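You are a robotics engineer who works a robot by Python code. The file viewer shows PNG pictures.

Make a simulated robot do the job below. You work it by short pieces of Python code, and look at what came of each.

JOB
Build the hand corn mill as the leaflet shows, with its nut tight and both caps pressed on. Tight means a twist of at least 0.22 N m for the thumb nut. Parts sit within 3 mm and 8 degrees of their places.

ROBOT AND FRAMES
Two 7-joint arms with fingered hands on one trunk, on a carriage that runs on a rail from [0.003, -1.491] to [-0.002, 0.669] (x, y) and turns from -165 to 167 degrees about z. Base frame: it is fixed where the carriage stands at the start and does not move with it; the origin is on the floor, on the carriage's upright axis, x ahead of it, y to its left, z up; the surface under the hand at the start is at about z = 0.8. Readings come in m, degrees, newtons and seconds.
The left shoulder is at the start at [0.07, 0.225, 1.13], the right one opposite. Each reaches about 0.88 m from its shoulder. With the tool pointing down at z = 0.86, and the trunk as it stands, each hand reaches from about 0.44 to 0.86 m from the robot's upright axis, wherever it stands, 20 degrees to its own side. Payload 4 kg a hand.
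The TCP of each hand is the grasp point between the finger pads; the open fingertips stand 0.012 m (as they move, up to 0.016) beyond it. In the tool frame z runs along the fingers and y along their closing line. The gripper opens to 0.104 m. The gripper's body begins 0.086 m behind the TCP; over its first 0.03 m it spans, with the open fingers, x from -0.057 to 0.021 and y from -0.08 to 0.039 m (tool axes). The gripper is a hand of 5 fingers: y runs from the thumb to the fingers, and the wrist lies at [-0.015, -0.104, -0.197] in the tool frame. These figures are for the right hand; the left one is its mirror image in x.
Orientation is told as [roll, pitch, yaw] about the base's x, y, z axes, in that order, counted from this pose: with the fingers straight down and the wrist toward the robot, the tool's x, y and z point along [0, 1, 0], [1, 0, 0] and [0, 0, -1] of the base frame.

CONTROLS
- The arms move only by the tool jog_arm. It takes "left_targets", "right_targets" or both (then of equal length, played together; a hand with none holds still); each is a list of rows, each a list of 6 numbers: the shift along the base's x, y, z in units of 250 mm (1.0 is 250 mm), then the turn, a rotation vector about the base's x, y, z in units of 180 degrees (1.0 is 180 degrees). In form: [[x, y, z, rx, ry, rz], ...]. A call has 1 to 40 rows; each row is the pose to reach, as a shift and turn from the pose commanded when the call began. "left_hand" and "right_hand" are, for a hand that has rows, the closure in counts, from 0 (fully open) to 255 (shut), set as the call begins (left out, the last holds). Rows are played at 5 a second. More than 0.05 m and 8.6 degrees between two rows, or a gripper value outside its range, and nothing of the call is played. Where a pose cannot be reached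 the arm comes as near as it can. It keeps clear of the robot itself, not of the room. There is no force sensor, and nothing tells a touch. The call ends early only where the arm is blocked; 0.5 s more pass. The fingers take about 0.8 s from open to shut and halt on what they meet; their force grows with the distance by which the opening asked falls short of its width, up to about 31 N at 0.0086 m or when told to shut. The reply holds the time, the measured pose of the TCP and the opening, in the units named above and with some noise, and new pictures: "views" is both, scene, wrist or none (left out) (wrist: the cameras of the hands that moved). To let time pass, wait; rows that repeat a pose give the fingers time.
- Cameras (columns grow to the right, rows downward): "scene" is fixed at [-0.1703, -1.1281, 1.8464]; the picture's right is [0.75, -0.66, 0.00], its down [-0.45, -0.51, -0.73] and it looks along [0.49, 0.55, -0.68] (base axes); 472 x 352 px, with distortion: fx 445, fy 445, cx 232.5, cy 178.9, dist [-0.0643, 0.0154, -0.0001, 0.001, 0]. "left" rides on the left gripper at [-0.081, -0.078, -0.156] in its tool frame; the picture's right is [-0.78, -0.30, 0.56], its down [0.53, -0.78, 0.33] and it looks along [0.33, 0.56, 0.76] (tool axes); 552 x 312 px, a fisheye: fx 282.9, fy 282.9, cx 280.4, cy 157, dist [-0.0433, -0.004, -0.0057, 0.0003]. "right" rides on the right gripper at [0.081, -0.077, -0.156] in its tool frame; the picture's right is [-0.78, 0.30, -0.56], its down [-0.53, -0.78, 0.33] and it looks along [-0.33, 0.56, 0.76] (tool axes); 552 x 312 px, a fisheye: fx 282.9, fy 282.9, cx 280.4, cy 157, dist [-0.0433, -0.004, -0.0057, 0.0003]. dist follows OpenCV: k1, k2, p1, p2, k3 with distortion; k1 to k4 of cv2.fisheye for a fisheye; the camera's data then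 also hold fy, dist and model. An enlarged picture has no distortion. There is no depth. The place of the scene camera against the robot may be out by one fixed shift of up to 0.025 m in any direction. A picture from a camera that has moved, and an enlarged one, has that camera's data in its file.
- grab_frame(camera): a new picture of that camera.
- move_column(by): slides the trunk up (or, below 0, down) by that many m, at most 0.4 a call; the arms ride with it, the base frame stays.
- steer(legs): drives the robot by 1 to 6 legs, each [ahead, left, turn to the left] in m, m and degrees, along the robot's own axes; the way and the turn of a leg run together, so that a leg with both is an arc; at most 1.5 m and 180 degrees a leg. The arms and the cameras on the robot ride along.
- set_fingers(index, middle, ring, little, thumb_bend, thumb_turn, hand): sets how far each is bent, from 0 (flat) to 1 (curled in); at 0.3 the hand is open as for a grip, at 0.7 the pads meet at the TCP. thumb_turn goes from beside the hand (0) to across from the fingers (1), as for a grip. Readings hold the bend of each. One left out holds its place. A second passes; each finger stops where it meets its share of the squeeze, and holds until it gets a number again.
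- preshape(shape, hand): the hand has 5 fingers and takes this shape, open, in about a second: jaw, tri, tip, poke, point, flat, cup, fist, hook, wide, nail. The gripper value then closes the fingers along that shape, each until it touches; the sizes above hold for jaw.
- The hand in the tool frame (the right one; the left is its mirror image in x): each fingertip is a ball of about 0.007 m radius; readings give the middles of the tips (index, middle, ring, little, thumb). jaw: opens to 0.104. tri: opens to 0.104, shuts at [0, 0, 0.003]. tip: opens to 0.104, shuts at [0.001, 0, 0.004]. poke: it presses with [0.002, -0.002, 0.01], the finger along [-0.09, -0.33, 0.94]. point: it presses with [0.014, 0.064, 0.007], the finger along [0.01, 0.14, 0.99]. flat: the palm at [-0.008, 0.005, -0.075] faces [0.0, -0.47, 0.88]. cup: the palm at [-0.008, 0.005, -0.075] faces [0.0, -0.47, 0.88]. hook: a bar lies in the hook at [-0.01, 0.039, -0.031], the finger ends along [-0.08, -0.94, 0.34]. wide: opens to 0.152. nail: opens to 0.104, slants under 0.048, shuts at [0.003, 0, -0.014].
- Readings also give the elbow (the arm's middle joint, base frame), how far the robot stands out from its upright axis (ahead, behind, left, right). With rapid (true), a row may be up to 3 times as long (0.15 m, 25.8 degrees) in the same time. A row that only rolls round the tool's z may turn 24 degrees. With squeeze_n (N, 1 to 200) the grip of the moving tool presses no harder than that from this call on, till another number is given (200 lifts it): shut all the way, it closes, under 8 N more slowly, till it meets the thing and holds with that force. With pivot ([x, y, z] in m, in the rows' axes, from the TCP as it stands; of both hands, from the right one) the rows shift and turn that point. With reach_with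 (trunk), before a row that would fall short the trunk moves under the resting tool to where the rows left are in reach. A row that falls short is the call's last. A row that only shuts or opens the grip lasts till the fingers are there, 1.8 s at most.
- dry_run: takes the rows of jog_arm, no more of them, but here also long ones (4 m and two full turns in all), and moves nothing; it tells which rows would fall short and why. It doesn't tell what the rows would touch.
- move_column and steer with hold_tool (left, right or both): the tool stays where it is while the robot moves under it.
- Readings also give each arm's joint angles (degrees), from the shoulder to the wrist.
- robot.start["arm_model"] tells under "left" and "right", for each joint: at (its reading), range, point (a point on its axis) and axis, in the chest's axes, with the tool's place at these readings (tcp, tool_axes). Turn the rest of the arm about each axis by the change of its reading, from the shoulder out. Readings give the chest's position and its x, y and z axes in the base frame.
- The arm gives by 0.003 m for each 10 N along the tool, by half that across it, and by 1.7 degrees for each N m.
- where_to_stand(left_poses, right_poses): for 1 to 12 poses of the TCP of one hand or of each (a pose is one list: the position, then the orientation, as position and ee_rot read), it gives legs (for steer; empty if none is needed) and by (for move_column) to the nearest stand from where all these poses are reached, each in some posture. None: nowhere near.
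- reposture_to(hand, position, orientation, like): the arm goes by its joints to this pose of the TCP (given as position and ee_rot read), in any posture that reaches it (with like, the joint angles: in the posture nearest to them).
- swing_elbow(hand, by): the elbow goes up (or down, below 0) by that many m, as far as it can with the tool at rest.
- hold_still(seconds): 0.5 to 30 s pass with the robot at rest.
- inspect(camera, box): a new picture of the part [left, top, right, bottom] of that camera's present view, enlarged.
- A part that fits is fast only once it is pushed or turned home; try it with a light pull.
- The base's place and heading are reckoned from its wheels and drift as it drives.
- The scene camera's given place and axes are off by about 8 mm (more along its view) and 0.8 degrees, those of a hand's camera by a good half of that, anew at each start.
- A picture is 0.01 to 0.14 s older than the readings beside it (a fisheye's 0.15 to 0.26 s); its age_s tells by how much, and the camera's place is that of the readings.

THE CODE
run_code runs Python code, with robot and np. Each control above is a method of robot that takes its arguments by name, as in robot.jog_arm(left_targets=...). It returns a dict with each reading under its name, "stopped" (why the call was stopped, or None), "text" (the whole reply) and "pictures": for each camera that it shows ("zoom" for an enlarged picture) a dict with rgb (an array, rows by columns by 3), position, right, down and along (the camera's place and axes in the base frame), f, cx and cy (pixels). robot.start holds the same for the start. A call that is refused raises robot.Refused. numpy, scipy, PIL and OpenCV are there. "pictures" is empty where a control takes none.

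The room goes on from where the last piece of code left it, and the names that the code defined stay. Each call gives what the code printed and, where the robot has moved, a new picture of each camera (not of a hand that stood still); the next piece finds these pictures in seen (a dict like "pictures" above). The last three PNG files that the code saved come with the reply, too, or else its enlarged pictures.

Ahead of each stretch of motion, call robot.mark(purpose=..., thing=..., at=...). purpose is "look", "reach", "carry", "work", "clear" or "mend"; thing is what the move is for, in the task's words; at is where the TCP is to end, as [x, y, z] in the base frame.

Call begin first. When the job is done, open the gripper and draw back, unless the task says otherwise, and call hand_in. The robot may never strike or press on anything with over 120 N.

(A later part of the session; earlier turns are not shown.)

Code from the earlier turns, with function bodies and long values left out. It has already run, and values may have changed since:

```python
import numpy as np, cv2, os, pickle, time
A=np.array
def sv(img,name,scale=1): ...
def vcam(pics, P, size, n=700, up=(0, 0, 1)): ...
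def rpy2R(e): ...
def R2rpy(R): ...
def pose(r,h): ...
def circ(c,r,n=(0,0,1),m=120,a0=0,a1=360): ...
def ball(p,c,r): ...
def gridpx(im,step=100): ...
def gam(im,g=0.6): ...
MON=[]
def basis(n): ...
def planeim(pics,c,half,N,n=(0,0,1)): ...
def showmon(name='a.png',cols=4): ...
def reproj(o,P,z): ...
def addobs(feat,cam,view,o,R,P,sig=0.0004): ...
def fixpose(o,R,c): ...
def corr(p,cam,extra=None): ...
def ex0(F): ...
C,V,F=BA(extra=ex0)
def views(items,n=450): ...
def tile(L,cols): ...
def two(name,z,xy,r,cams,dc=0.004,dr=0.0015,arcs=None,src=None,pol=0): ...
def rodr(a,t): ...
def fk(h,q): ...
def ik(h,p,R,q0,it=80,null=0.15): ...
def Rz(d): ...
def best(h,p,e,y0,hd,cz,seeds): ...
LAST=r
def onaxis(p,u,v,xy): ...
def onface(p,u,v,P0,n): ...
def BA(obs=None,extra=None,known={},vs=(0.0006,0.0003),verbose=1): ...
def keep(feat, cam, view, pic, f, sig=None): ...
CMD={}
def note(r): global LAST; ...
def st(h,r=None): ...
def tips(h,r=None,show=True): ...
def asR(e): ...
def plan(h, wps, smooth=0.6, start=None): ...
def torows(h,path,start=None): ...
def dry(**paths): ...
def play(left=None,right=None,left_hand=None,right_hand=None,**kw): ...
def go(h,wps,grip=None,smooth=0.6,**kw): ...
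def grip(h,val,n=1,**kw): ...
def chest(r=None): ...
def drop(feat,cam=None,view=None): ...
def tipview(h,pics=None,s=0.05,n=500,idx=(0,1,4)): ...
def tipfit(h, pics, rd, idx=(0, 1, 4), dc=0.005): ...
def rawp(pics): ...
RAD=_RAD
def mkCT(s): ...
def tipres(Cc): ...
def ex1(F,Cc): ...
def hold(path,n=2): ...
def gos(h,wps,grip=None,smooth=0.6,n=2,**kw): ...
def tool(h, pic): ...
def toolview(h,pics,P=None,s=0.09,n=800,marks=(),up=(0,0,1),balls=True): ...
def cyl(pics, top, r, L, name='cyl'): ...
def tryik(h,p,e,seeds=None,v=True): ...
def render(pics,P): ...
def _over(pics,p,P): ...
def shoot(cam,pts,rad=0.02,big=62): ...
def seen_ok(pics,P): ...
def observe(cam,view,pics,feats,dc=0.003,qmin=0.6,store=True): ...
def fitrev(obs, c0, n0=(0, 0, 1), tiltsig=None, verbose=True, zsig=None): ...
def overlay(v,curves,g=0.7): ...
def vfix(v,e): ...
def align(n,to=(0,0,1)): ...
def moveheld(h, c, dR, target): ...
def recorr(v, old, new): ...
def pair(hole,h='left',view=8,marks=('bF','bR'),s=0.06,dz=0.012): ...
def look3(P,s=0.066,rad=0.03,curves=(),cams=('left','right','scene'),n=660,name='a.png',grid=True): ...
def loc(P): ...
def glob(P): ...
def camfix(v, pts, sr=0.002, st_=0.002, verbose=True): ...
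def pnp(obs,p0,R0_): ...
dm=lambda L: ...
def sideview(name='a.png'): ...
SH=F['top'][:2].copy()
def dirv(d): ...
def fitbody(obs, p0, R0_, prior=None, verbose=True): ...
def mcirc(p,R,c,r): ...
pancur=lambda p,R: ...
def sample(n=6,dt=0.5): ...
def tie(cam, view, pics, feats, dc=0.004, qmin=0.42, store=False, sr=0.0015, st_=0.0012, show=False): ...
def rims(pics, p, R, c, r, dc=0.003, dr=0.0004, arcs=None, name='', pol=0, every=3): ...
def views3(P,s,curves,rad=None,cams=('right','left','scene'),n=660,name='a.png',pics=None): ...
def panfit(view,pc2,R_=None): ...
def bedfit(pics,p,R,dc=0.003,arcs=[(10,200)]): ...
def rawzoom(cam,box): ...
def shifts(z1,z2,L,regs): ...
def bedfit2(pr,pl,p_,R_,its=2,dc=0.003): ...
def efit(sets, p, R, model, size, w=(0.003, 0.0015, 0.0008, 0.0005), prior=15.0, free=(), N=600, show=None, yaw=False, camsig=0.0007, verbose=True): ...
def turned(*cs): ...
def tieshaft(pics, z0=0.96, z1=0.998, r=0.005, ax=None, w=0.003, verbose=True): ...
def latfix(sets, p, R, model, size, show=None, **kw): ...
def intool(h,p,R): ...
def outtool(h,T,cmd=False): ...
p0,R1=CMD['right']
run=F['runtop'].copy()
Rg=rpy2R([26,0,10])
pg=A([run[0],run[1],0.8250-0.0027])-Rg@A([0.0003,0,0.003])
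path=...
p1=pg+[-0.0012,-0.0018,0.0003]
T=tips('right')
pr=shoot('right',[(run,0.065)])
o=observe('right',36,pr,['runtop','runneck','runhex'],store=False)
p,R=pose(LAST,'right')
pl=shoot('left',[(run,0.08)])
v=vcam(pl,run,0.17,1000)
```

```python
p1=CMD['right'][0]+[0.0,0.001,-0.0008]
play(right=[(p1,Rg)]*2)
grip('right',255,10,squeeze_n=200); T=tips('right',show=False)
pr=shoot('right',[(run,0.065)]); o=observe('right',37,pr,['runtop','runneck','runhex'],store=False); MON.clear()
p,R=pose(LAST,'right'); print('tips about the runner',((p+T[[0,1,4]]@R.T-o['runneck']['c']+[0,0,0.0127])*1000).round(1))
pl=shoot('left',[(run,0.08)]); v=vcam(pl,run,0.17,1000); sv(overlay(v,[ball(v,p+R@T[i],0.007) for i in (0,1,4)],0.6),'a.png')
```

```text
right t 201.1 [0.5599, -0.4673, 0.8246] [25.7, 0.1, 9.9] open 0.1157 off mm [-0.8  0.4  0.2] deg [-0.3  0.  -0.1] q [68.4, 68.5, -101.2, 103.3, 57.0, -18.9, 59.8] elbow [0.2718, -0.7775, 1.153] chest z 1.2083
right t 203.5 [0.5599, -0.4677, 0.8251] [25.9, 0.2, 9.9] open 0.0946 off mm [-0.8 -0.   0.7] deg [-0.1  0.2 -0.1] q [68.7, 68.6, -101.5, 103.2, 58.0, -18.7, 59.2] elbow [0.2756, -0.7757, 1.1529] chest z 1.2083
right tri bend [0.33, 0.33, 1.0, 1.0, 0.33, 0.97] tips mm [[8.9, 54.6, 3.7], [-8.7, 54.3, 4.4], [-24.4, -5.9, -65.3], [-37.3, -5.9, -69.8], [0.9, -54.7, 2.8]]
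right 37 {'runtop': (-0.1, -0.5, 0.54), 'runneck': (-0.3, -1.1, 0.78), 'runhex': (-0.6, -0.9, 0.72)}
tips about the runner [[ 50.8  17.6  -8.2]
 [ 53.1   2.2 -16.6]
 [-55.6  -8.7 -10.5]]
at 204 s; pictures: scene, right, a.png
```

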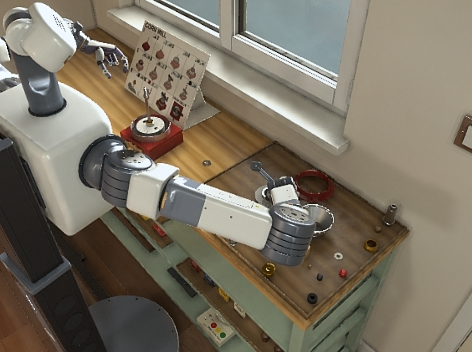

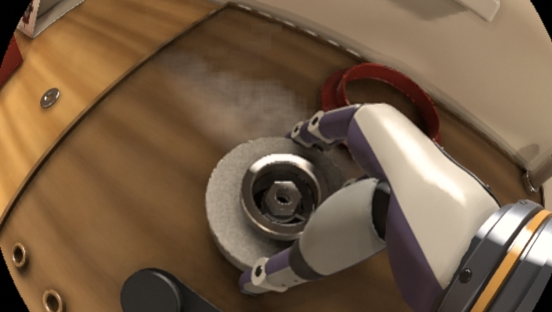

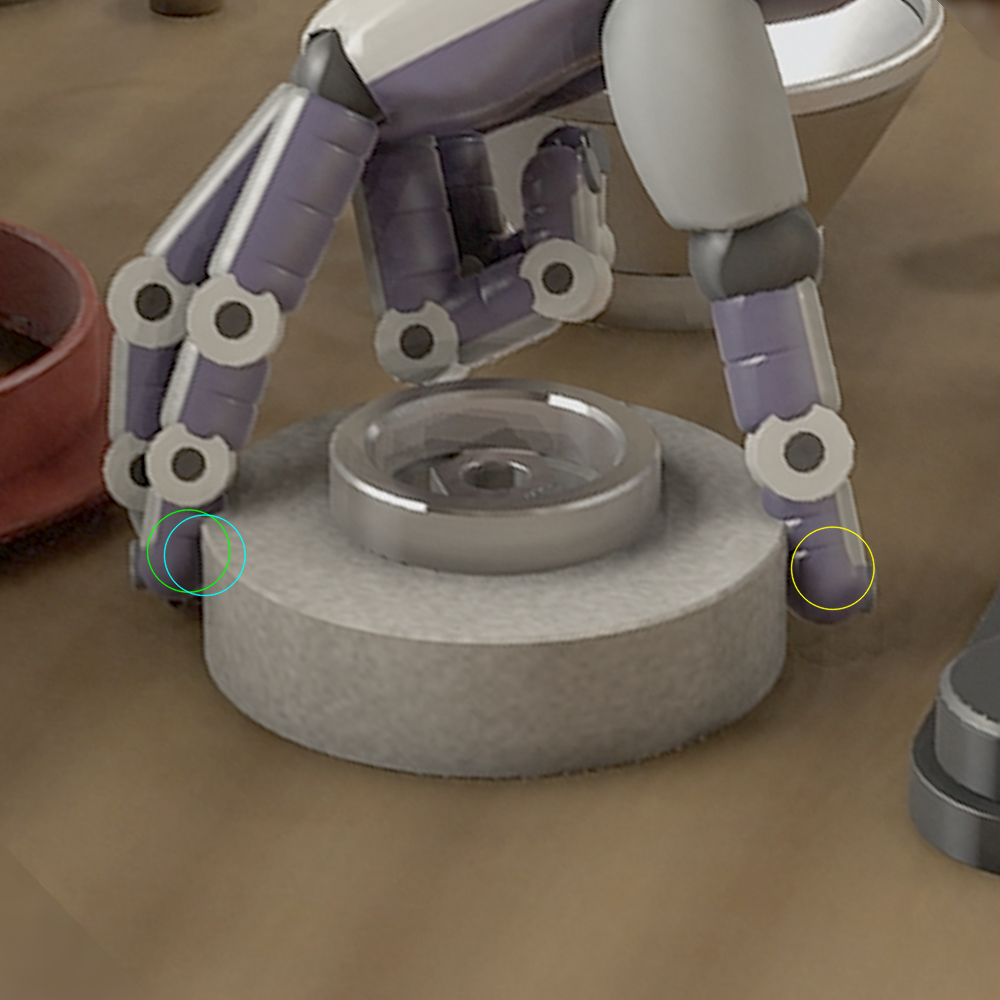

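```python
robot.mark(purpose='carry',thing='runner stone',at=[SH[0],SH[1],0.906])
p1=CMD['right'][0]
r=gos('right',[(p1+[0,0,0.01],Rg,0.03),(p1+[0,0,0.04],Rg,0.08)],n=4); T=tips('right')
c0=run+[0,0,0.04]
pr=shoot('right',[(c0,0.065)]); pl=shoot('left',[(c0,0.08)])
mRUN=turned((0,0.0497,'all'),(0.0127,0.0272,'all'),(0.0127,0.0222,'all'),(0.0065,0.006,'all'),('side',-0.022,-0.003,0.05,0.05))
pu,Ru=efit([pr,pl],c0,np.eye(3),mRUN,0.125,N=800,w=(0.003,0.0015,0.001,0.0007),show='a.png')
hT=intool('right',pu,Ru); print(hT[0])
```

```text
right t 205.8 [0.5619, -0.4689, 0.8644] [26.1, -0.1, 9.8] open 0.0942 off mm [ 1.2 -1.2  0. ] deg [ 0.1 -0.1 -0.2] q [72.9, 71.6, -100.6, 107.2, 63.6, -22.8, 55.3] elbow [0.2582, -0.7821, 1.1696] chest z 1.2069
right tri bend [0.34, 0.34, 1.0, 1.0, 0.33, 0.97] tips mm [[8.0, 55.0, 2.4], [-8.3, 55.6, 4.3], [-24.9, -4.7, -65.8], [-37.4, -5.0, -70.0], [0.9, -54.7, 2.8]]
efit p [ 0.5612 -0.4683  0.8717] rpy [ 0.9 -0.8 -0. ] axis [-0.014 -0.016  1.   ] sd [0.1 0.  0.2] [0.1 0.1 0.1] cam shift mm [[-2.2, 1.3]] n 609
[ 0.0039 -0.0006 -0.0063]
at 206 s; pictures: scene, right, a.png
```

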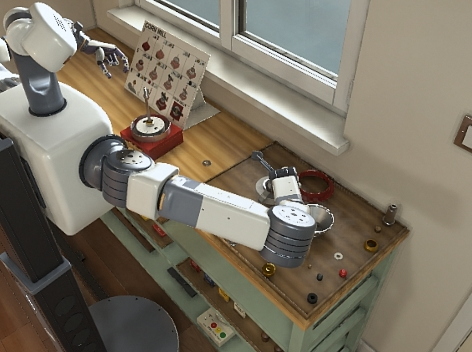

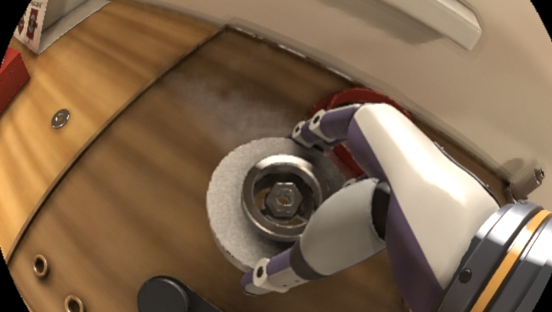

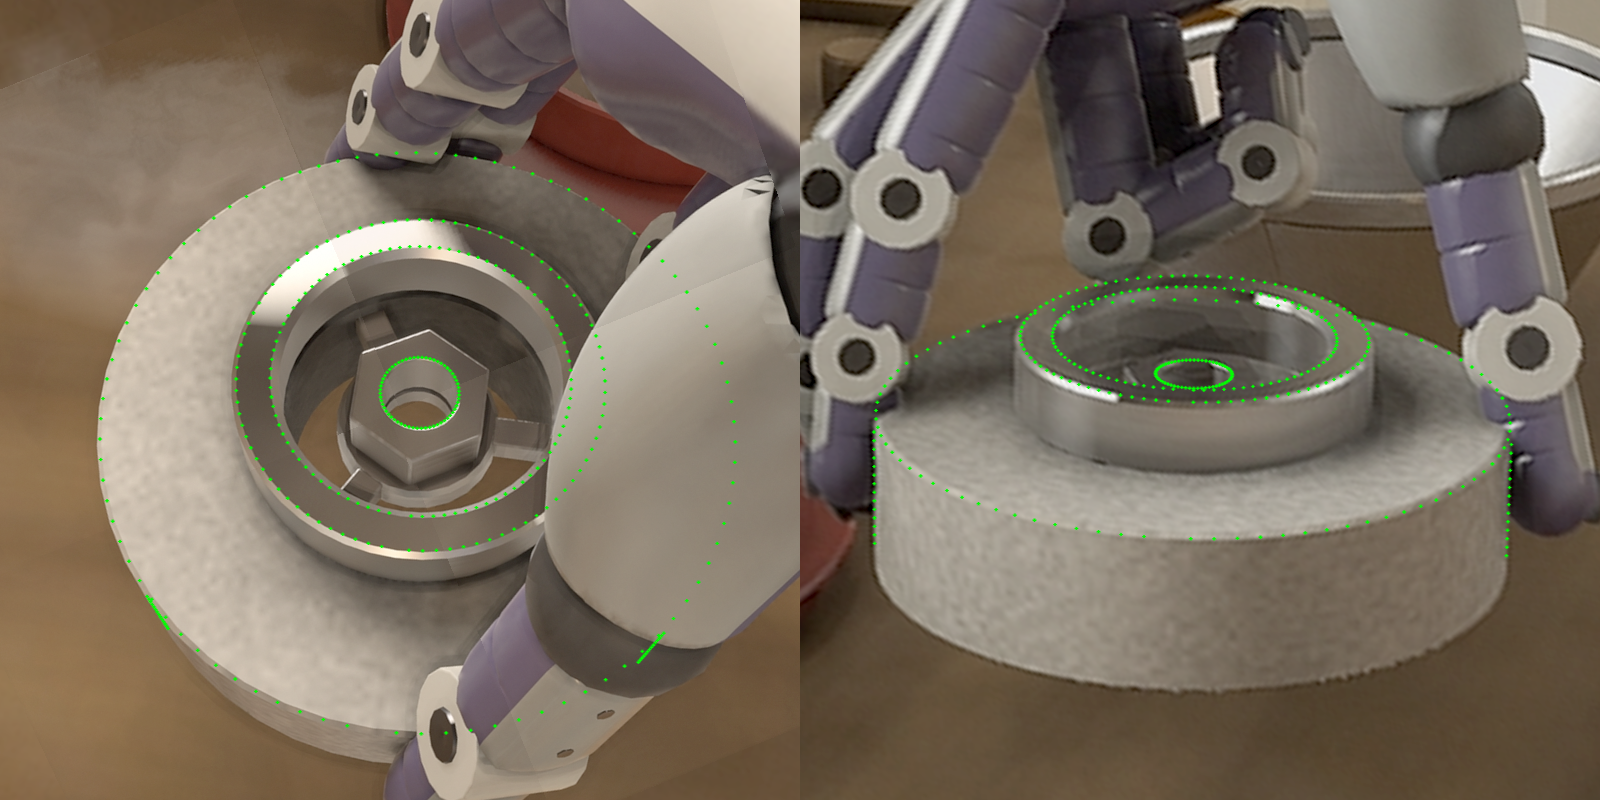

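```python
src='''
def hexm(z,af,yaw0=0,m=8):
    rc=af/np.sqrt(3)
    def model(p,R,o):
        out=[]
        for k in range(6):
            a,b=np.radians([yaw0+60*k,yaw0+60*k+60]); t=np.linspace(0.12,0.88,m)[:,None]
            out.append(p+((1-t)*A([rc*np.cos(a),rc*np.sin(a),z])+t*A([rc*np.cos(b),rc*np.sin(b),z]))@R.T)
        return out
    return model
def both(*ms): return lambda p,R,o:[c for m in ms for c in m(p,R,o)]
def yawof(R): return float(np.degrees(np.arctan2(R[1,0],R[0,0])))
def gofrom(h,hT,target,Rw): 
    Rt=Rw@hT[1].T; return A(target)-Rt@hT[0],Rt
'''
open('/workdir/lib15.py','w').write(src); exec(src)
mRH=both(turned((0.0127,0.0272,'all'),(0.0127,0.0222,'all'),(0.0065,0.006,'all')),hexm(0.0065,0.0205))
pu2,Ru2=efit([pr],pu,Ru,mRH,0.07,N=800,w=(0.001,0.0007,0.0005),show='b.png',yaw=True,prior=5.)
Ru=Ru@Rz(yawof(Ru2)-yawof(Ru)); hT=intool('right',pu,Ru)
pt,Rt=gofrom('right',hT,[SH[0],SH[1],1.075],Rz(7.5)); print(pt,R2rpy(Rt))
path=hold(plan('right',[((0.55,-0.42,0.95),None,0.15),((0.50,-0.22,1.06),None,0.2),((0.46,-0.04,1.08),Rt,0.2),(pt+[0,0,0.006],Rt,0.12),(pt,Rt,0.04)],smooth=0.8),3)
if dry(right=path+plan('right',[(pt-[0,0,0.162],Rt,0.2)],start=(pt,Rt))):
    play(right=path); tips('right')
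    pu,Ru=outtool('right',hT)
    pr=shoot('right',[(pu,0.065)]); pl=shoot('left',[(pu,0.07),(A([*SH[:2],0.98]),0.025),(F['bedS'],0.055)])
    pl=tieshaft(pl); MON.clear()
    pu,Ru=efit([pl,pr],pu,Ru,mRUN,0.125,N=800,w=(0.003,0.0015,0.001,0.0007),show='a.png',camsig=0.002)
    print(intool('right',pu,Ru)[0])
```

```text
efit p [ 0.561  -0.4684  0.872 ] rpy [ 0.9 -0.9  0.9] axis [-0.015 -0.016  1.   ] sd [0.2 0.1 0.3] [0.3 0.3 1.2] cam shift mm [] n 260
[0.4506 0.0341 1.0677] [25.3083  0.8373 16.4317]
dry right 33 every row is in reach
right t 211.1 [0.451, 0.0348, 1.0667] [25.2, 0.8, 16.4] open 0.0943 off mm [ 0.4  0.7 -1. ] deg [-0.1 -0.1 -0. ] q [93.3, -3.0, -87.7, 91.7, 56.0, -69.4, 101.4] elbow [0.4291, -0.4029, 1.2288] chest z 1.2074
right tri bend [0.34, 0.34, 1.0, 1.0, 0.33, 0.98] tips mm [[9.1, 53.9, 4.5], [-8.5, 53.4, 4.4], [-24.9, -4.7, -65.8], [-37.4, -5.0, -70.0], [-0.2, -54.5, 3.9]]
shaft seen 1.45 mm along [0.94 0.34 0.  ]
efit p [0.4506 0.0368 1.0738] rpy [-0.3 -0.2  7.5] axis [-0.004  0.005  1.   ] sd [0.1 0.2 0.1] [0.1 0.1 0.1] cam shift mm [[-0.4, -0.8]] n 608
[ 0.0049  0.0001 -0.0056]
at 211 s; pictures: scene, right, b.png, a.png
```

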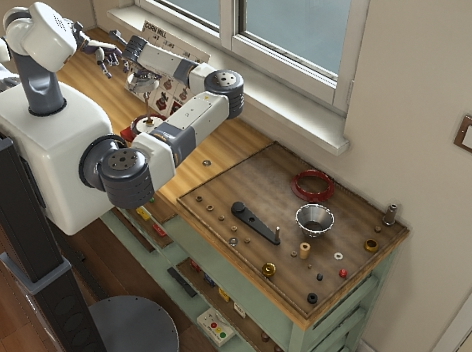

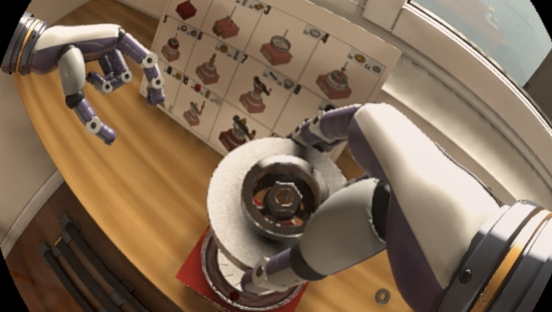

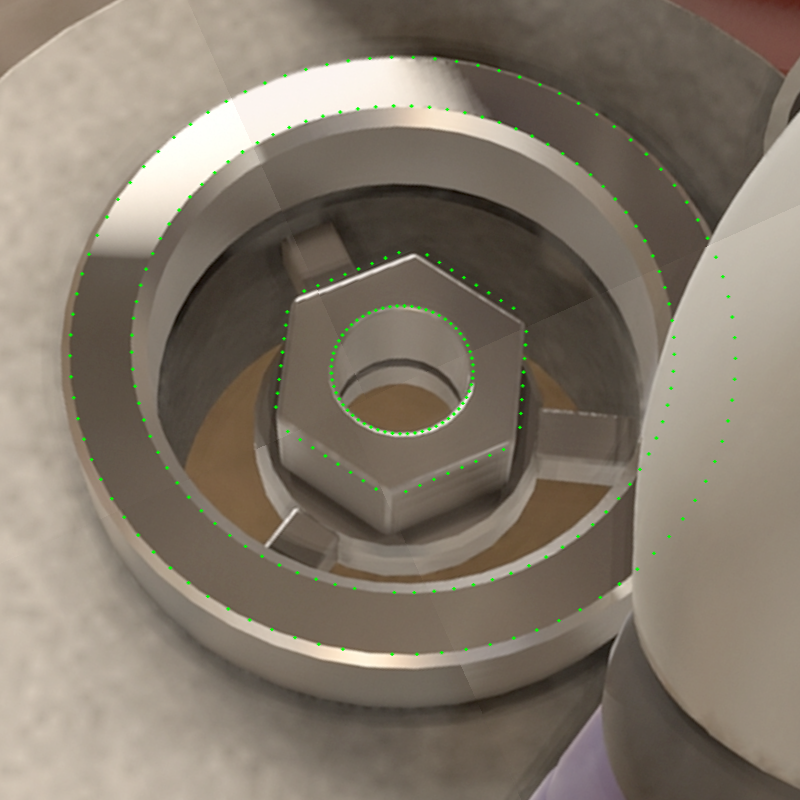

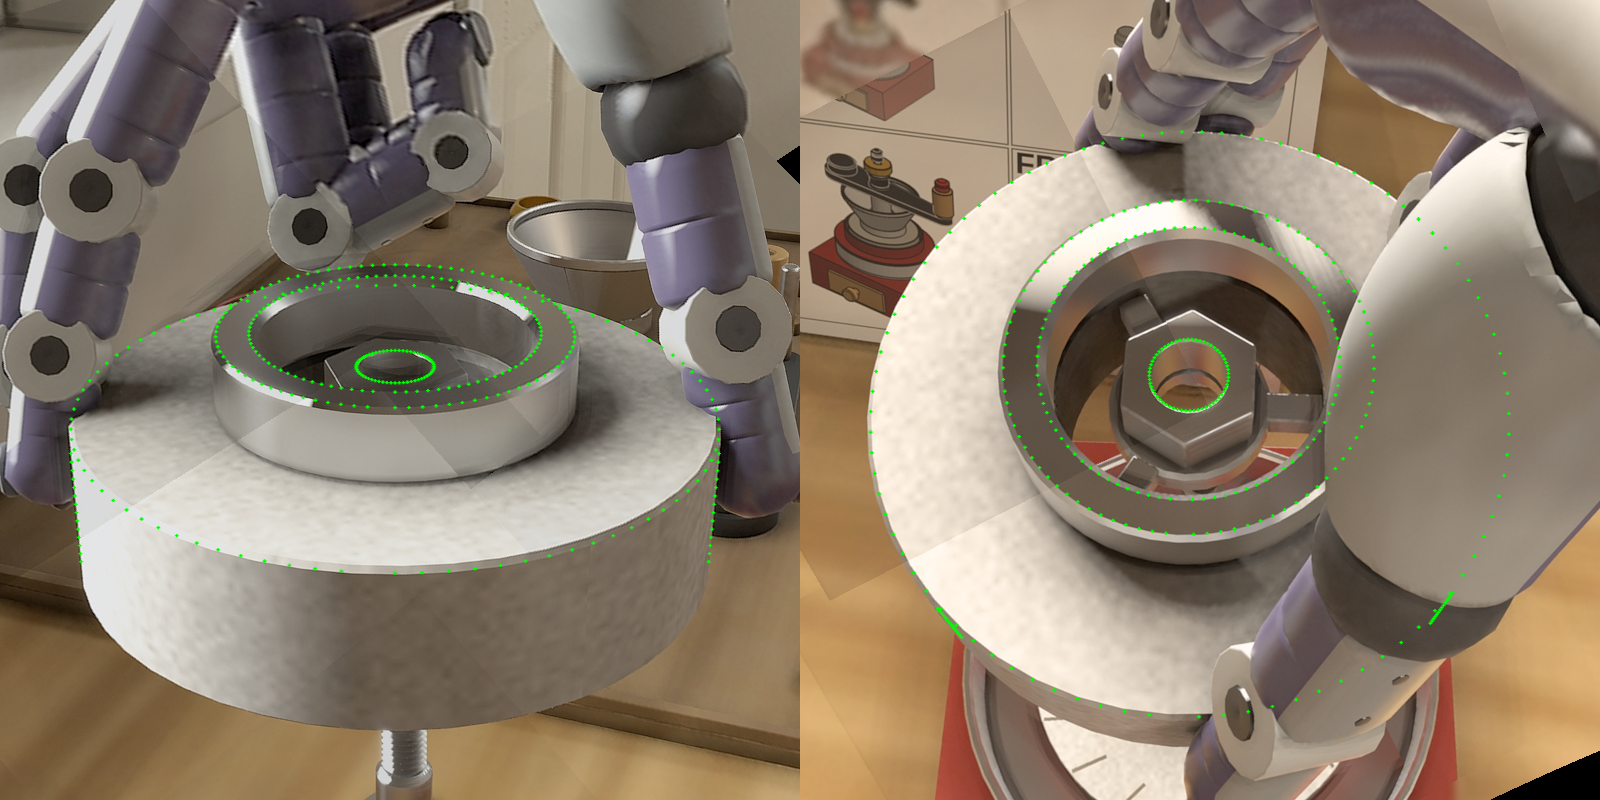

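```python
pr=shoot('right',[(pu,0.065),(F['bedS']+[-0.035,0,0],0.06)])
mB=turned((0,0.0498,(-75,75)),(0.0003,0.0705,(-80,80)),(0.0003,0.068,(-80,80)))
q,_=efit([pr],F['bedS'],np.eye(3),mB,0.17,N=800,w=(0.003,0.0015,0.001),prior=0.01,show='b.png')
o=pr[0]['position']; d=(F['bedS']-o)[:2]; d/=np.linalg.norm(d); e=A([-d[1],d[0],0]); lat=(q-F['bedS'])@e; print('lateral',lat*1000,e)
pr=[{**p,'position':p['position']-lat*e} for p in pr]
xy=latfix([pl,pr],pu,Ru,mRUN,0.125,N=800,w=(0.002,0.001,0.0007))
```

```text
efit p [0.4497 0.035  0.8894] rpy [-0.  0. -0.] axis [0. 0. 1.] sd [0.1 0.1 0.8] [0. 0. 0.] cam shift mm [] n 116
lateral -0.019944531303133547 [-0.1598  0.9871  0.    ]
efit p [0.4506 0.0369 1.0739] rpy [-0.3  0.1  7.5] axis [0.    0.006 1.   ] sd [0.1 0.2 0.1] [0.1 0.1 0.1] cam shift mm [] n 320
efit p [0.4517 0.0375 1.0734] rpy [-0.1 -1.2  7.5] axis [-0.02  -0.001  1.   ] sd [0.1 0.1 0.2] [0.2 0.2 0.1] cam shift mm [] n 286
crossed [0.4504 0.0373] from shaft mm [0.5 2.5]
at 211 s; pictures: b.png
```

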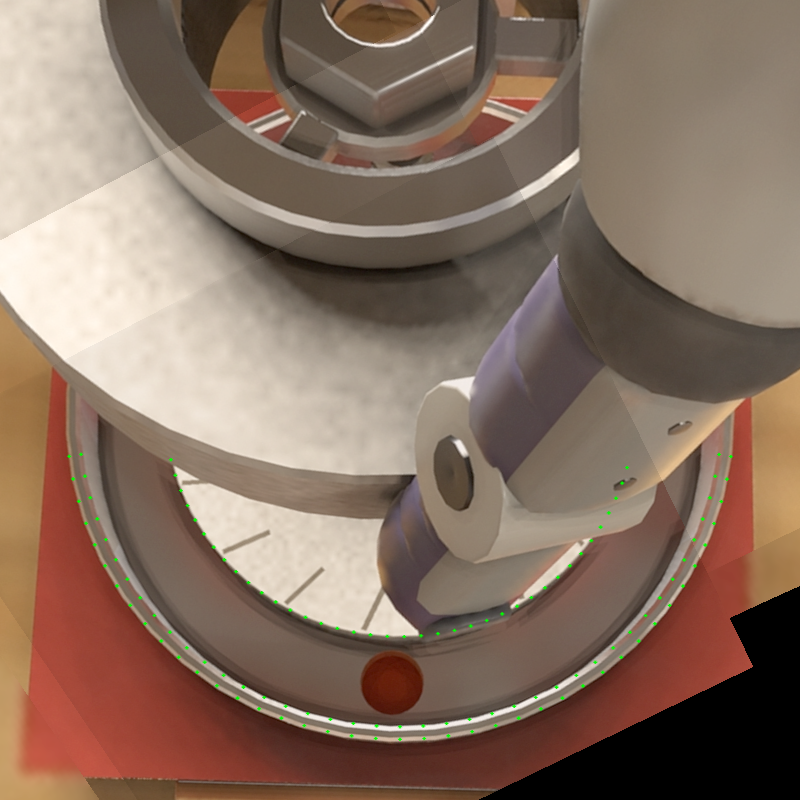

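```python
c1=A([0.4504,0.0371,1.074])
p1,R1=moveheld('right',c1,np.eye(3),[SH[0],SH[1]+0.0001,1.062])
r=gos('right',[(p1,R1,0.03),(p1-[0,0,0.016],R1,0.02),(p1-[0,0,0.035],R1,0.03)],n=2); tips('right')
pu=A([SH[0],SH[1],1.027])
pr=shoot('right',[(pu,0.035)]); pl=shoot('left',[(pu,0.07)])
sv(np.hstack([gam(vcam(pr,pu+[0,0,0.0065],0.05,700)['rgb']),gam(vcam(pl,pu+[0,0,0.0065],0.13,700)['rgb'])]),'a.png')
```

```text
right t 214.3 [0.4496, 0.0324, 1.0211] [25.2, 0.8, 16.4] open 0.0942 off mm [-0.5  0.5  0.4] deg [-0.1 -0.1 -0. ] q [89.0, -2.6, -91.5, 92.5, 50.6, -66.8, 103.9] elbow [0.4317, -0.4056, 1.2042] chest z 1.2103
right tri bend [0.34, 0.34, 1.0, 1.0, 0.33, 0.98] tips mm [[9.1, 53.9, 4.5], [-8.5, 53.4, 4.4], [-24.9, -4.7, -65.8], [-37.4, -5.0, -70.0], [-0.2, -54.5, 3.9]]
at 214 s; pictures: scene, right, a.png
```

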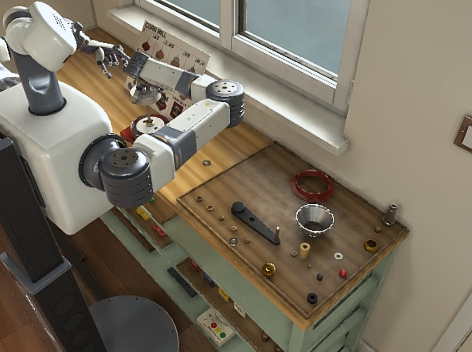

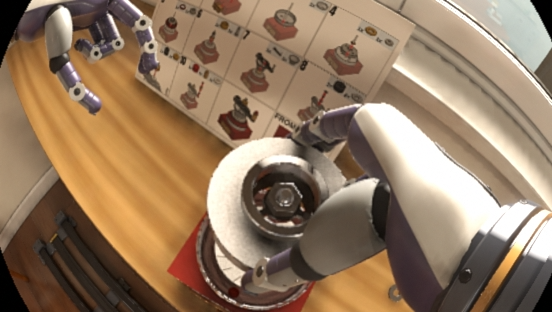

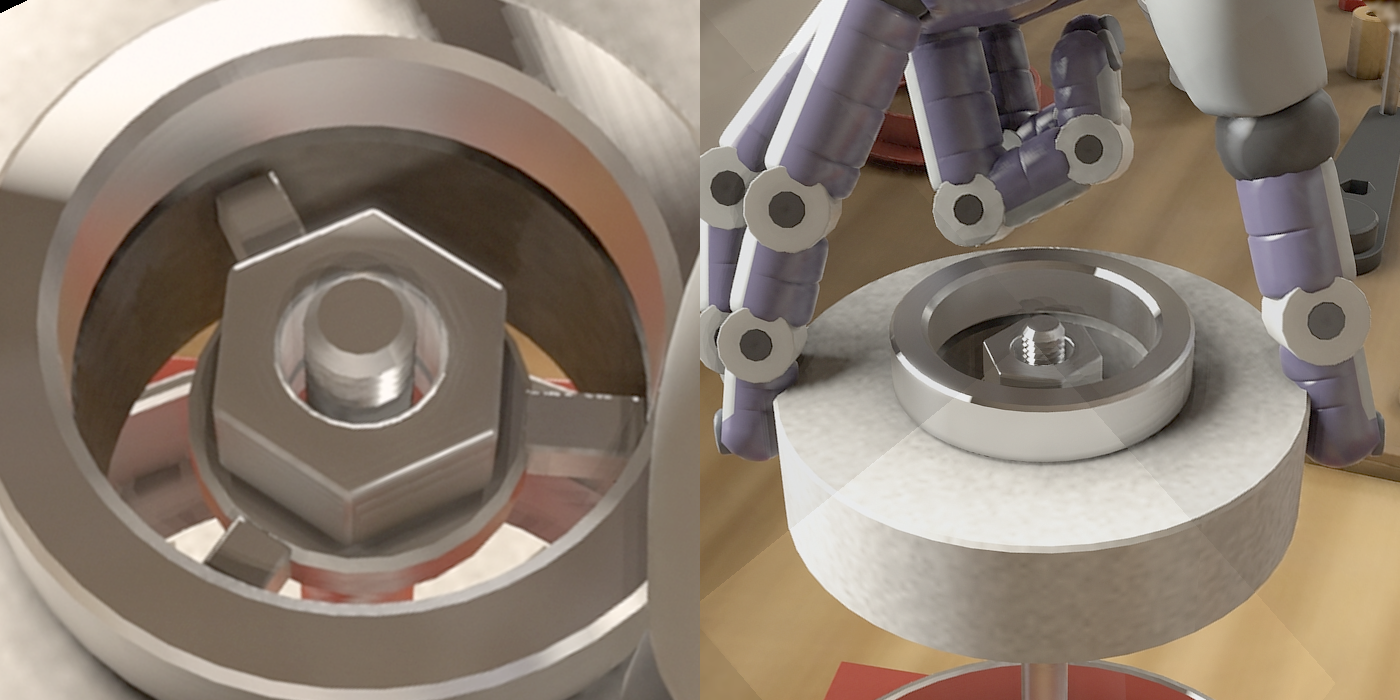

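```python
p0,R1=CMD['right']
r=gos('right',[(p0-[0,0,0.035],R1,0.03),(p0-[0,0,0.07],R1,0.05)],n=2); tips('right')
pu=A([SH[0],SH[1],0.9575])
pr=shoot('right',[(pu,0.035),(F['top'],0.03)]); pl=shoot('left',[(pu,0.07),(F['top'],0.03)])
sv(np.hstack([gam(vcam(pr,pu+[0,0,0.035],0.11,800)['rgb']),gam(vcam(pl,pu+[0,0,0.035],0.15,800)['rgb'])]),'a.png')
```

```text
right t 217.6 [0.4494, 0.0317, 0.9501] [25.2, 0.9, 16.4] open 0.0941 off mm [-0.7 -0.2 -0.6] deg [-0.1  0.  -0. ] q [76.8, -2.6, -91.5, 90.7, 39.2, -66.4, 102.0] elbow [0.4236, -0.4043, 1.1336] chest z 1.2103
right tri bend [0.34, 0.34, 1.0, 1.0, 0.34, 0.97] tips mm [[9.1, 53.9, 4.5], [-8.5, 53.4, 4.4], [-24.9, -4.7, -65.8], [-37.4, -5.0, -70.0], [1.3, -55.1, 3.4]]
at 218 s; pictures: scene, right, a.png
```

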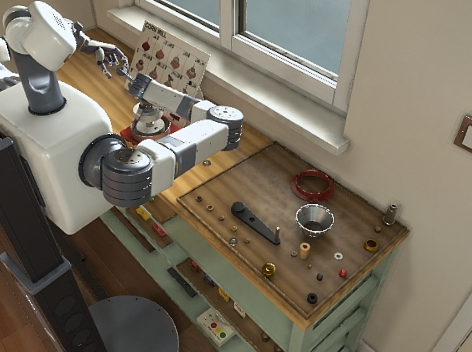

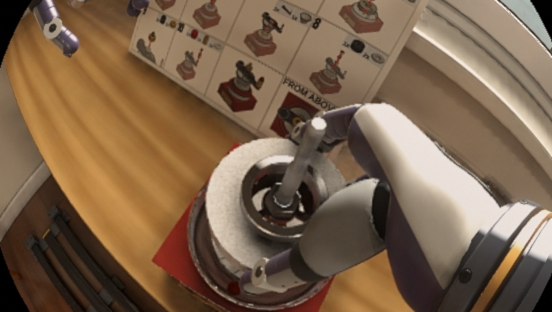

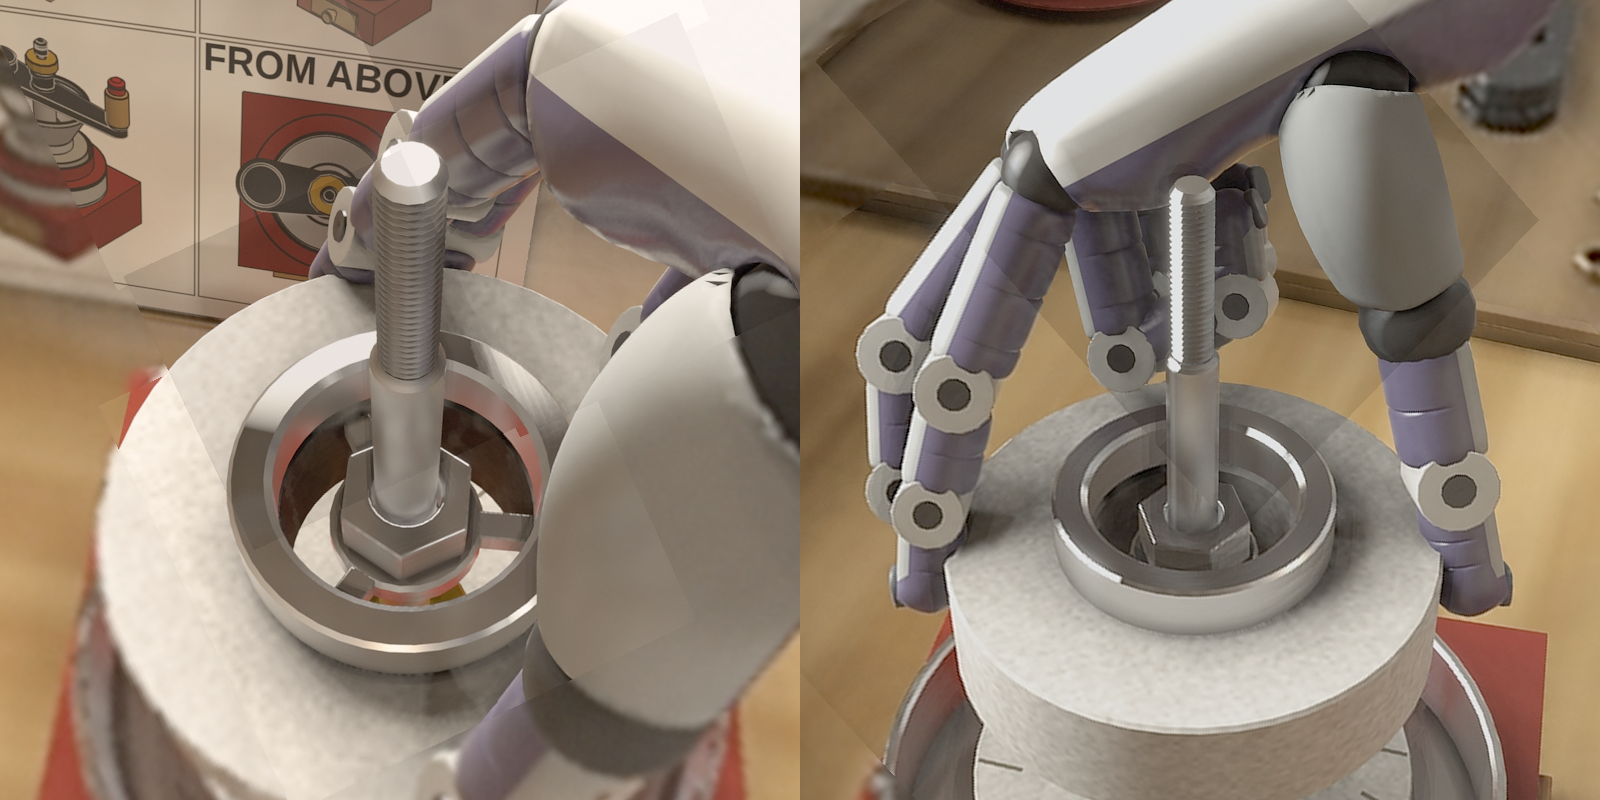

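```python
p0,R1=CMD['right']
r=gos('right',[(p0-[0,0,0.033],R1,0.05),(p0-[0,0,0.0425],R1,0.015)],n=3); tips('right')
pu=A([SH[0],SH[1],0.9145])
pr=shoot('right',[(pu,0.06)]); pl=shoot('left',[(pu,0.08),(F['top'],0.012),(F['cup1'],0.012),(F['cup2'],0.012)]); pl=tie('left',38,pl,['top','cup1','cup2'])
pu,Ru=efit([pl,pr],pu,Rz(7.5),mRUN,0.15,N=800,w=(0.003,0.0015,0.001,0.0007),show='a.png',camsig=0.002)
print(intool('right',pu,Ru)[0])
```

```text
right t 220.2 [0.4495, 0.0319, 0.9067] [25.2, 0.8, 16.4] open 0.0939 off mm [-0.6  0.  -1.5] deg [-0.1 -0.1 -0. ] q [70.7, -2.5, -91.7, 88.5, 33.6, -64.8, 100.6] elbow [0.4131, -0.4098, 1.0932] chest z 1.2086
right tri bend [0.34, 0.34, 1.0, 1.0, 0.35, 0.98] tips mm [[8.9, 53.8, 3.3], [-8.5, 53.4, 4.4], [-24.9, -4.7, -65.8], [-37.4, -5.0, -70.0], [1.1, -54.4, 2.6]]
left 38 {'top': (0.3, 3.0, 0.89), 'cup1': (1.2, 3.5, 0.65), 'cup2': (1.1, 3.8, 0.57)}
camfix deg [-0.    0.06 -0.  ] mm [-0.8 -0.8  1.1] res [0.1 0.  0. ]
efit p [0.45   0.0331 0.9144] rpy [0.  0.2 7.5] axis [0.004 0.    1.   ] sd [0.1 0.1 0.1] [0.1 0.1 0.1] cam shift mm [[0.2, -0.8]] n 562
[ 0.0042  0.0007 -0.0065]
at 220 s; pictures: scene, right, a.png
```

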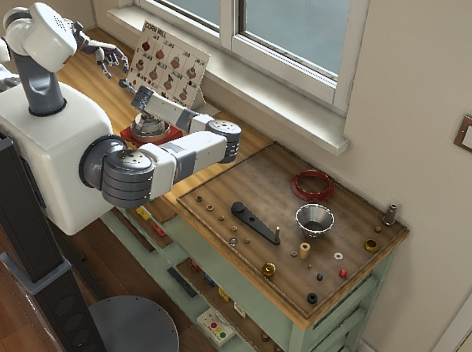

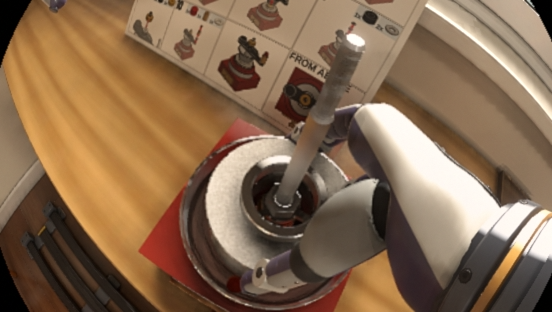

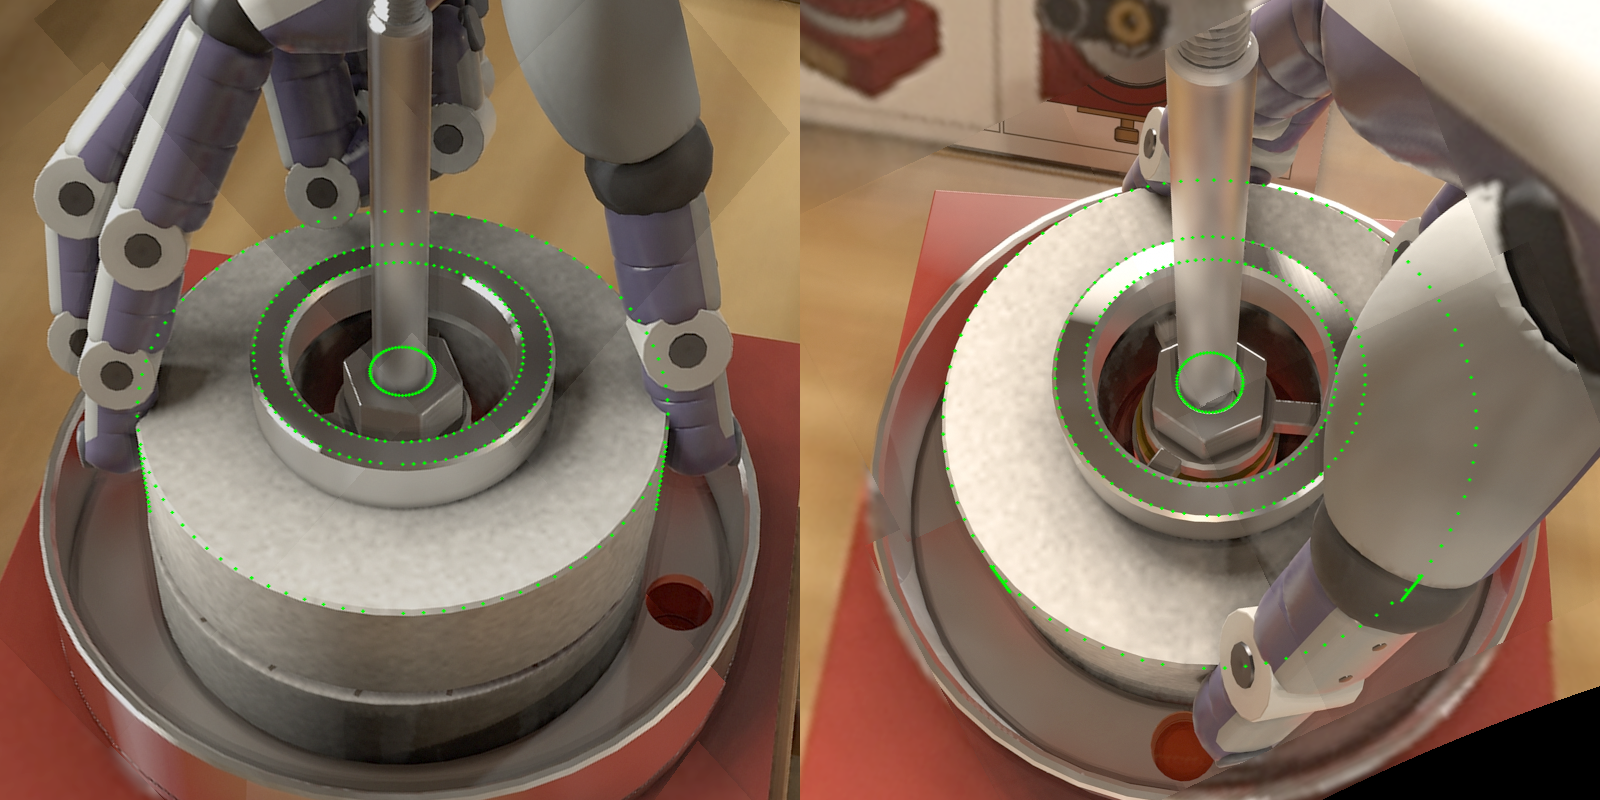

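```python
robot.mark(purpose='clear',thing='runner stone',at=[0.47,-0.05,0.965])
note(robot.set_fingers(index=0.23,middle=0.25,ring=1.0,little=1.0,thumb_bend=0.2,hand='right')); T=tips('right'); st('right')
p0,R1=CMD['right']; ring=A([0.709,-0.513,0.833]); Rg=rpy2R([24,0,15])
robot.mark(purpose='reach',thing='red ring',at=[0.709,-0.515,0.83])
path=hold(plan('right',[(p0+[0,0,0.03],None,0.08),(p0+[0.002,-0.008,0.052],None,0.1),(p0+[0.02,-0.07,0.06],None,0.15),((0.60,-0.40,0.93),Rg,0.22),((0.655,-0.50,0.885),Rg,0.15)],smooth=0.6),3)
if dry(right=path):
    play(right=path); tips('right')
    pl=shoot('left',[(A([*SH[:2],0.9145]),0.08),(F['top'],0.012),(F['cup1'],0.012),(F['cup2'],0.012),(ring,0.08)]); pl=tie('left',39,pl,['top','cup1','cup2'])
    pu,Ru=efit([pl],A([*SH[:2],0.9145]),Rz(7.5),both(mRUN,hexm(0.0065,0.020)),0.15,N=800,w=(0.002,0.001,0.0007),show='a.png',yaw=True)
    pr=shoot('right',[(ring,0.08)]); ps=shoot('scene',[(ring,0.08)])
    sv(np.hstack([gridpx(gam(vcam(p,ring-[0,0,0.01],0.18,660)['rgb'],0.55)) for p in (pr,pl,ps)]),'b.png')
```

```text
right fingers bend [0.22, 0.25, 1.0, 1.0, 0.25, 0.99] tips mm [[8.2, 70.1, -1.4], [-10.0, 68.2, 3.0], [-24.8, -8.3, -62.4], [-34.9, -9.2, -66.7], [-3.5, -68.5, -2.2]]
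right t 221.2 [0.4486, 0.0317, 0.9088] [25.3, 0.9, 16.4] open 0.1231 off mm [-1.5 -0.2  0.6] deg [-0.   0.1 -0. ] q [70.6, -2.4, -91.7, 88.7, 33.6, -64.8, 100.7] elbow [0.4095, -0.4119, 1.094] chest z 1.2074
dry right 25 every row is in reach
right t 226.3 [0.6563, -0.4993, 0.8863] [24.1, -0.3, 14.9] open 0.1205 off mm [1.3 0.7 1.3] deg [ 0.2 -0.3 -0.1] q [68.1, 62.4, -84.9, 84.0, 97.9, -33.2, 12.9] elbow [0.3042, -0.7568, 1.1456] chest z 1.2104
right fingers bend [0.23, 0.25, 1.0, 1.0, 0.25, 0.99] tips mm [[6.2, 67.6, -1.5], [-11.1, 67.7, 3.4], [-24.8, -8.3, -62.4], [-34.9, -9.2, -66.7], [-4.6, -67.4, -2.7]]
left 39 {'top': (0.2, 3.1, 0.86), 'cup1': (1.2, 3.6, 0.63), 'cup2': (1.2, 3.8, 0.57)}
camfix deg [-0.    0.06  0.  ] mm [-0.8 -0.8  1.2] res [0.1 0.1 0. ]
efit p [0.4501 0.0339 0.9141] rpy [ 0.1 -0.   8. ] axis [-0.    -0.002  1.   ] sd [0.1 0.2 0.2] [0.1 0.1 1.4] cam shift mm [] n 355
at 226 s; pictures: scene, right, a.png, b.png
```

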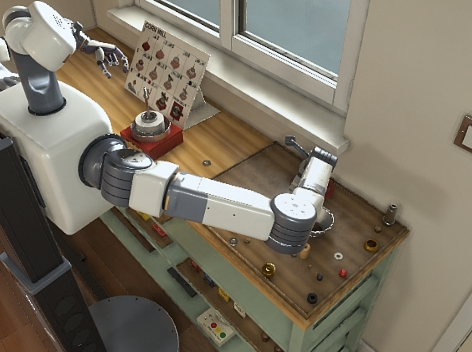

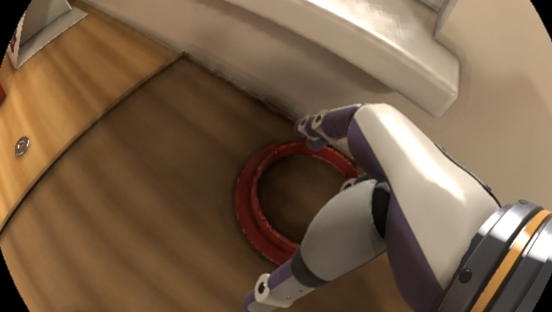

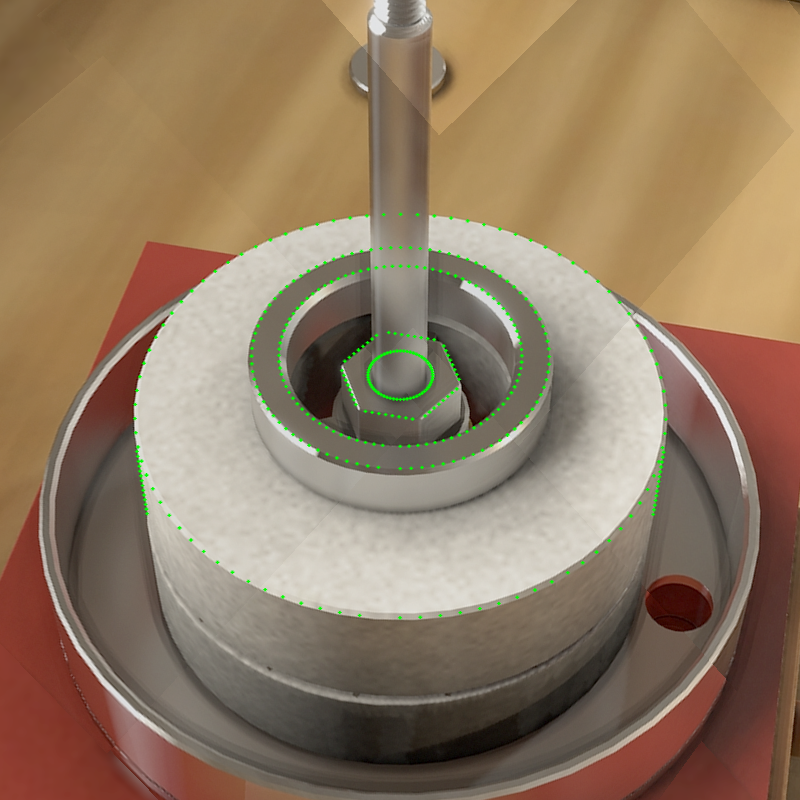

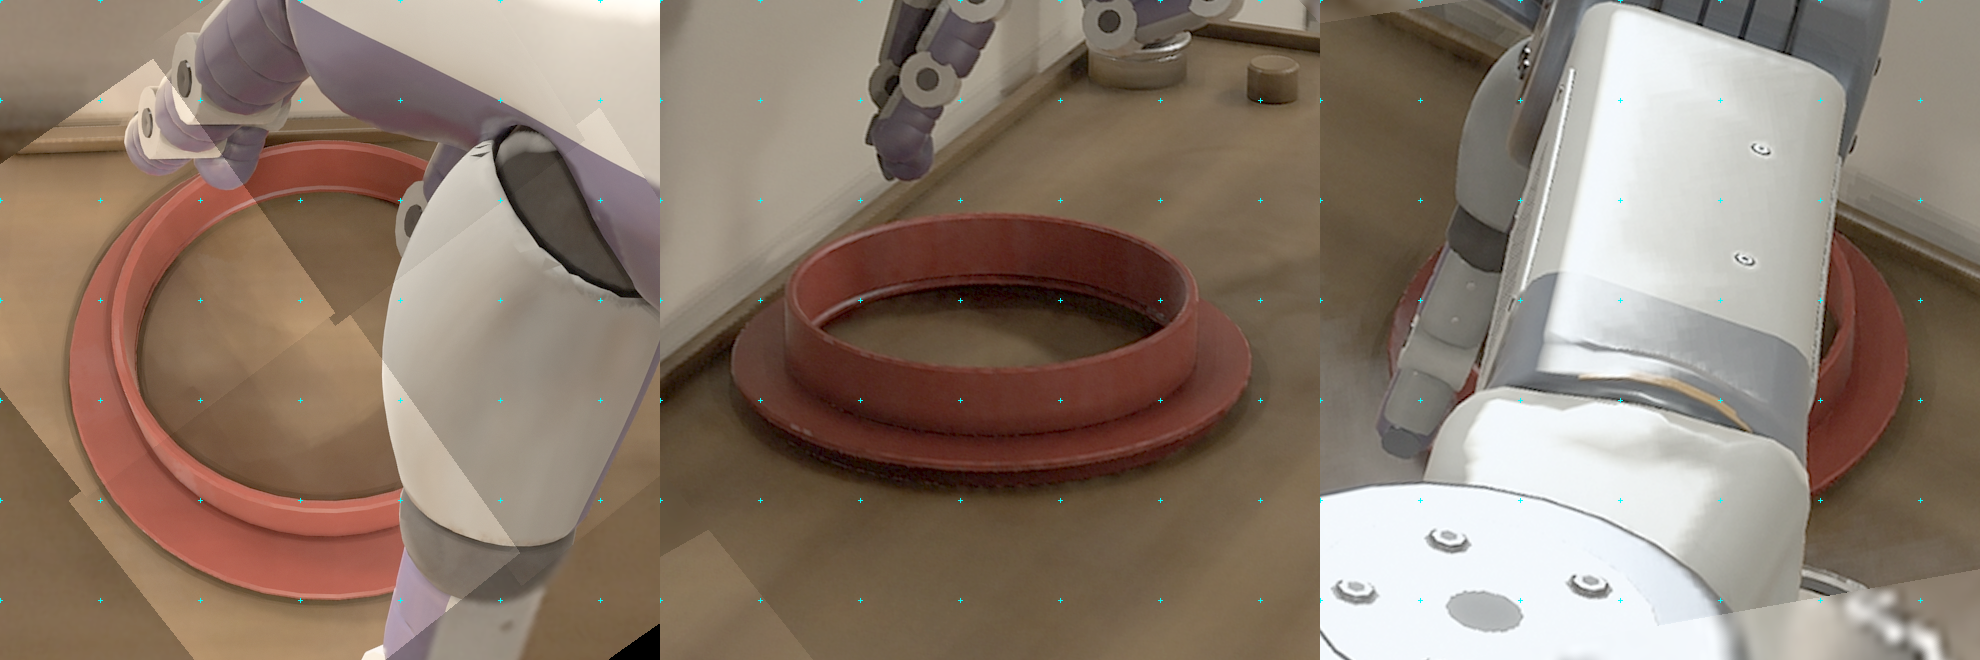

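```python
F['runS']=pu.copy(); RAD['runS']=0.0497; F['neckS']=pu+[0,0,0.0127]; RAD['neckS']=0.0272
m1=turned((0,0.0557,'all'),(0,0.0537,'all'),('side',-0.016,-0.002,0.056,0.056))
q1,_=efit([pl,pr],A([0.709,-0.513,0.836]),np.eye(3),m1,0.16,N=900,w=(0.003,0.002,0.001,0.0007),prior=0.01,show='a.png',camsig=0.001)
m2=turned((0,0.0707,(-110,110)),(0,0.056,(-75,75)))
q2,_=efit([pl,pr],q1-[0,0,0.019],np.eye(3),m2,0.16,N=900,w=(0.003,0.002,0.001,0.0007),prior=0.01,show='b.png',camsig=0.001)
```

```text
efit p [ 0.709  -0.5136  0.8347] rpy [0. 0. 0.] axis [ 0. -0.  1.] sd [0.1 0.3 0.1] [0. 0. 0.] cam shift mm [[-1.9, -0.8]] n 312
efit p [ 0.7076 -0.5106  0.8175] rpy [-0. -0.  0.] axis [-0.  0.  1.] sd [0.3 0.6 0.3] [0. 0. 0.] cam shift mm [[1.5, -0.9]] n 143
at 226 s; pictures: a.png, b.png
```

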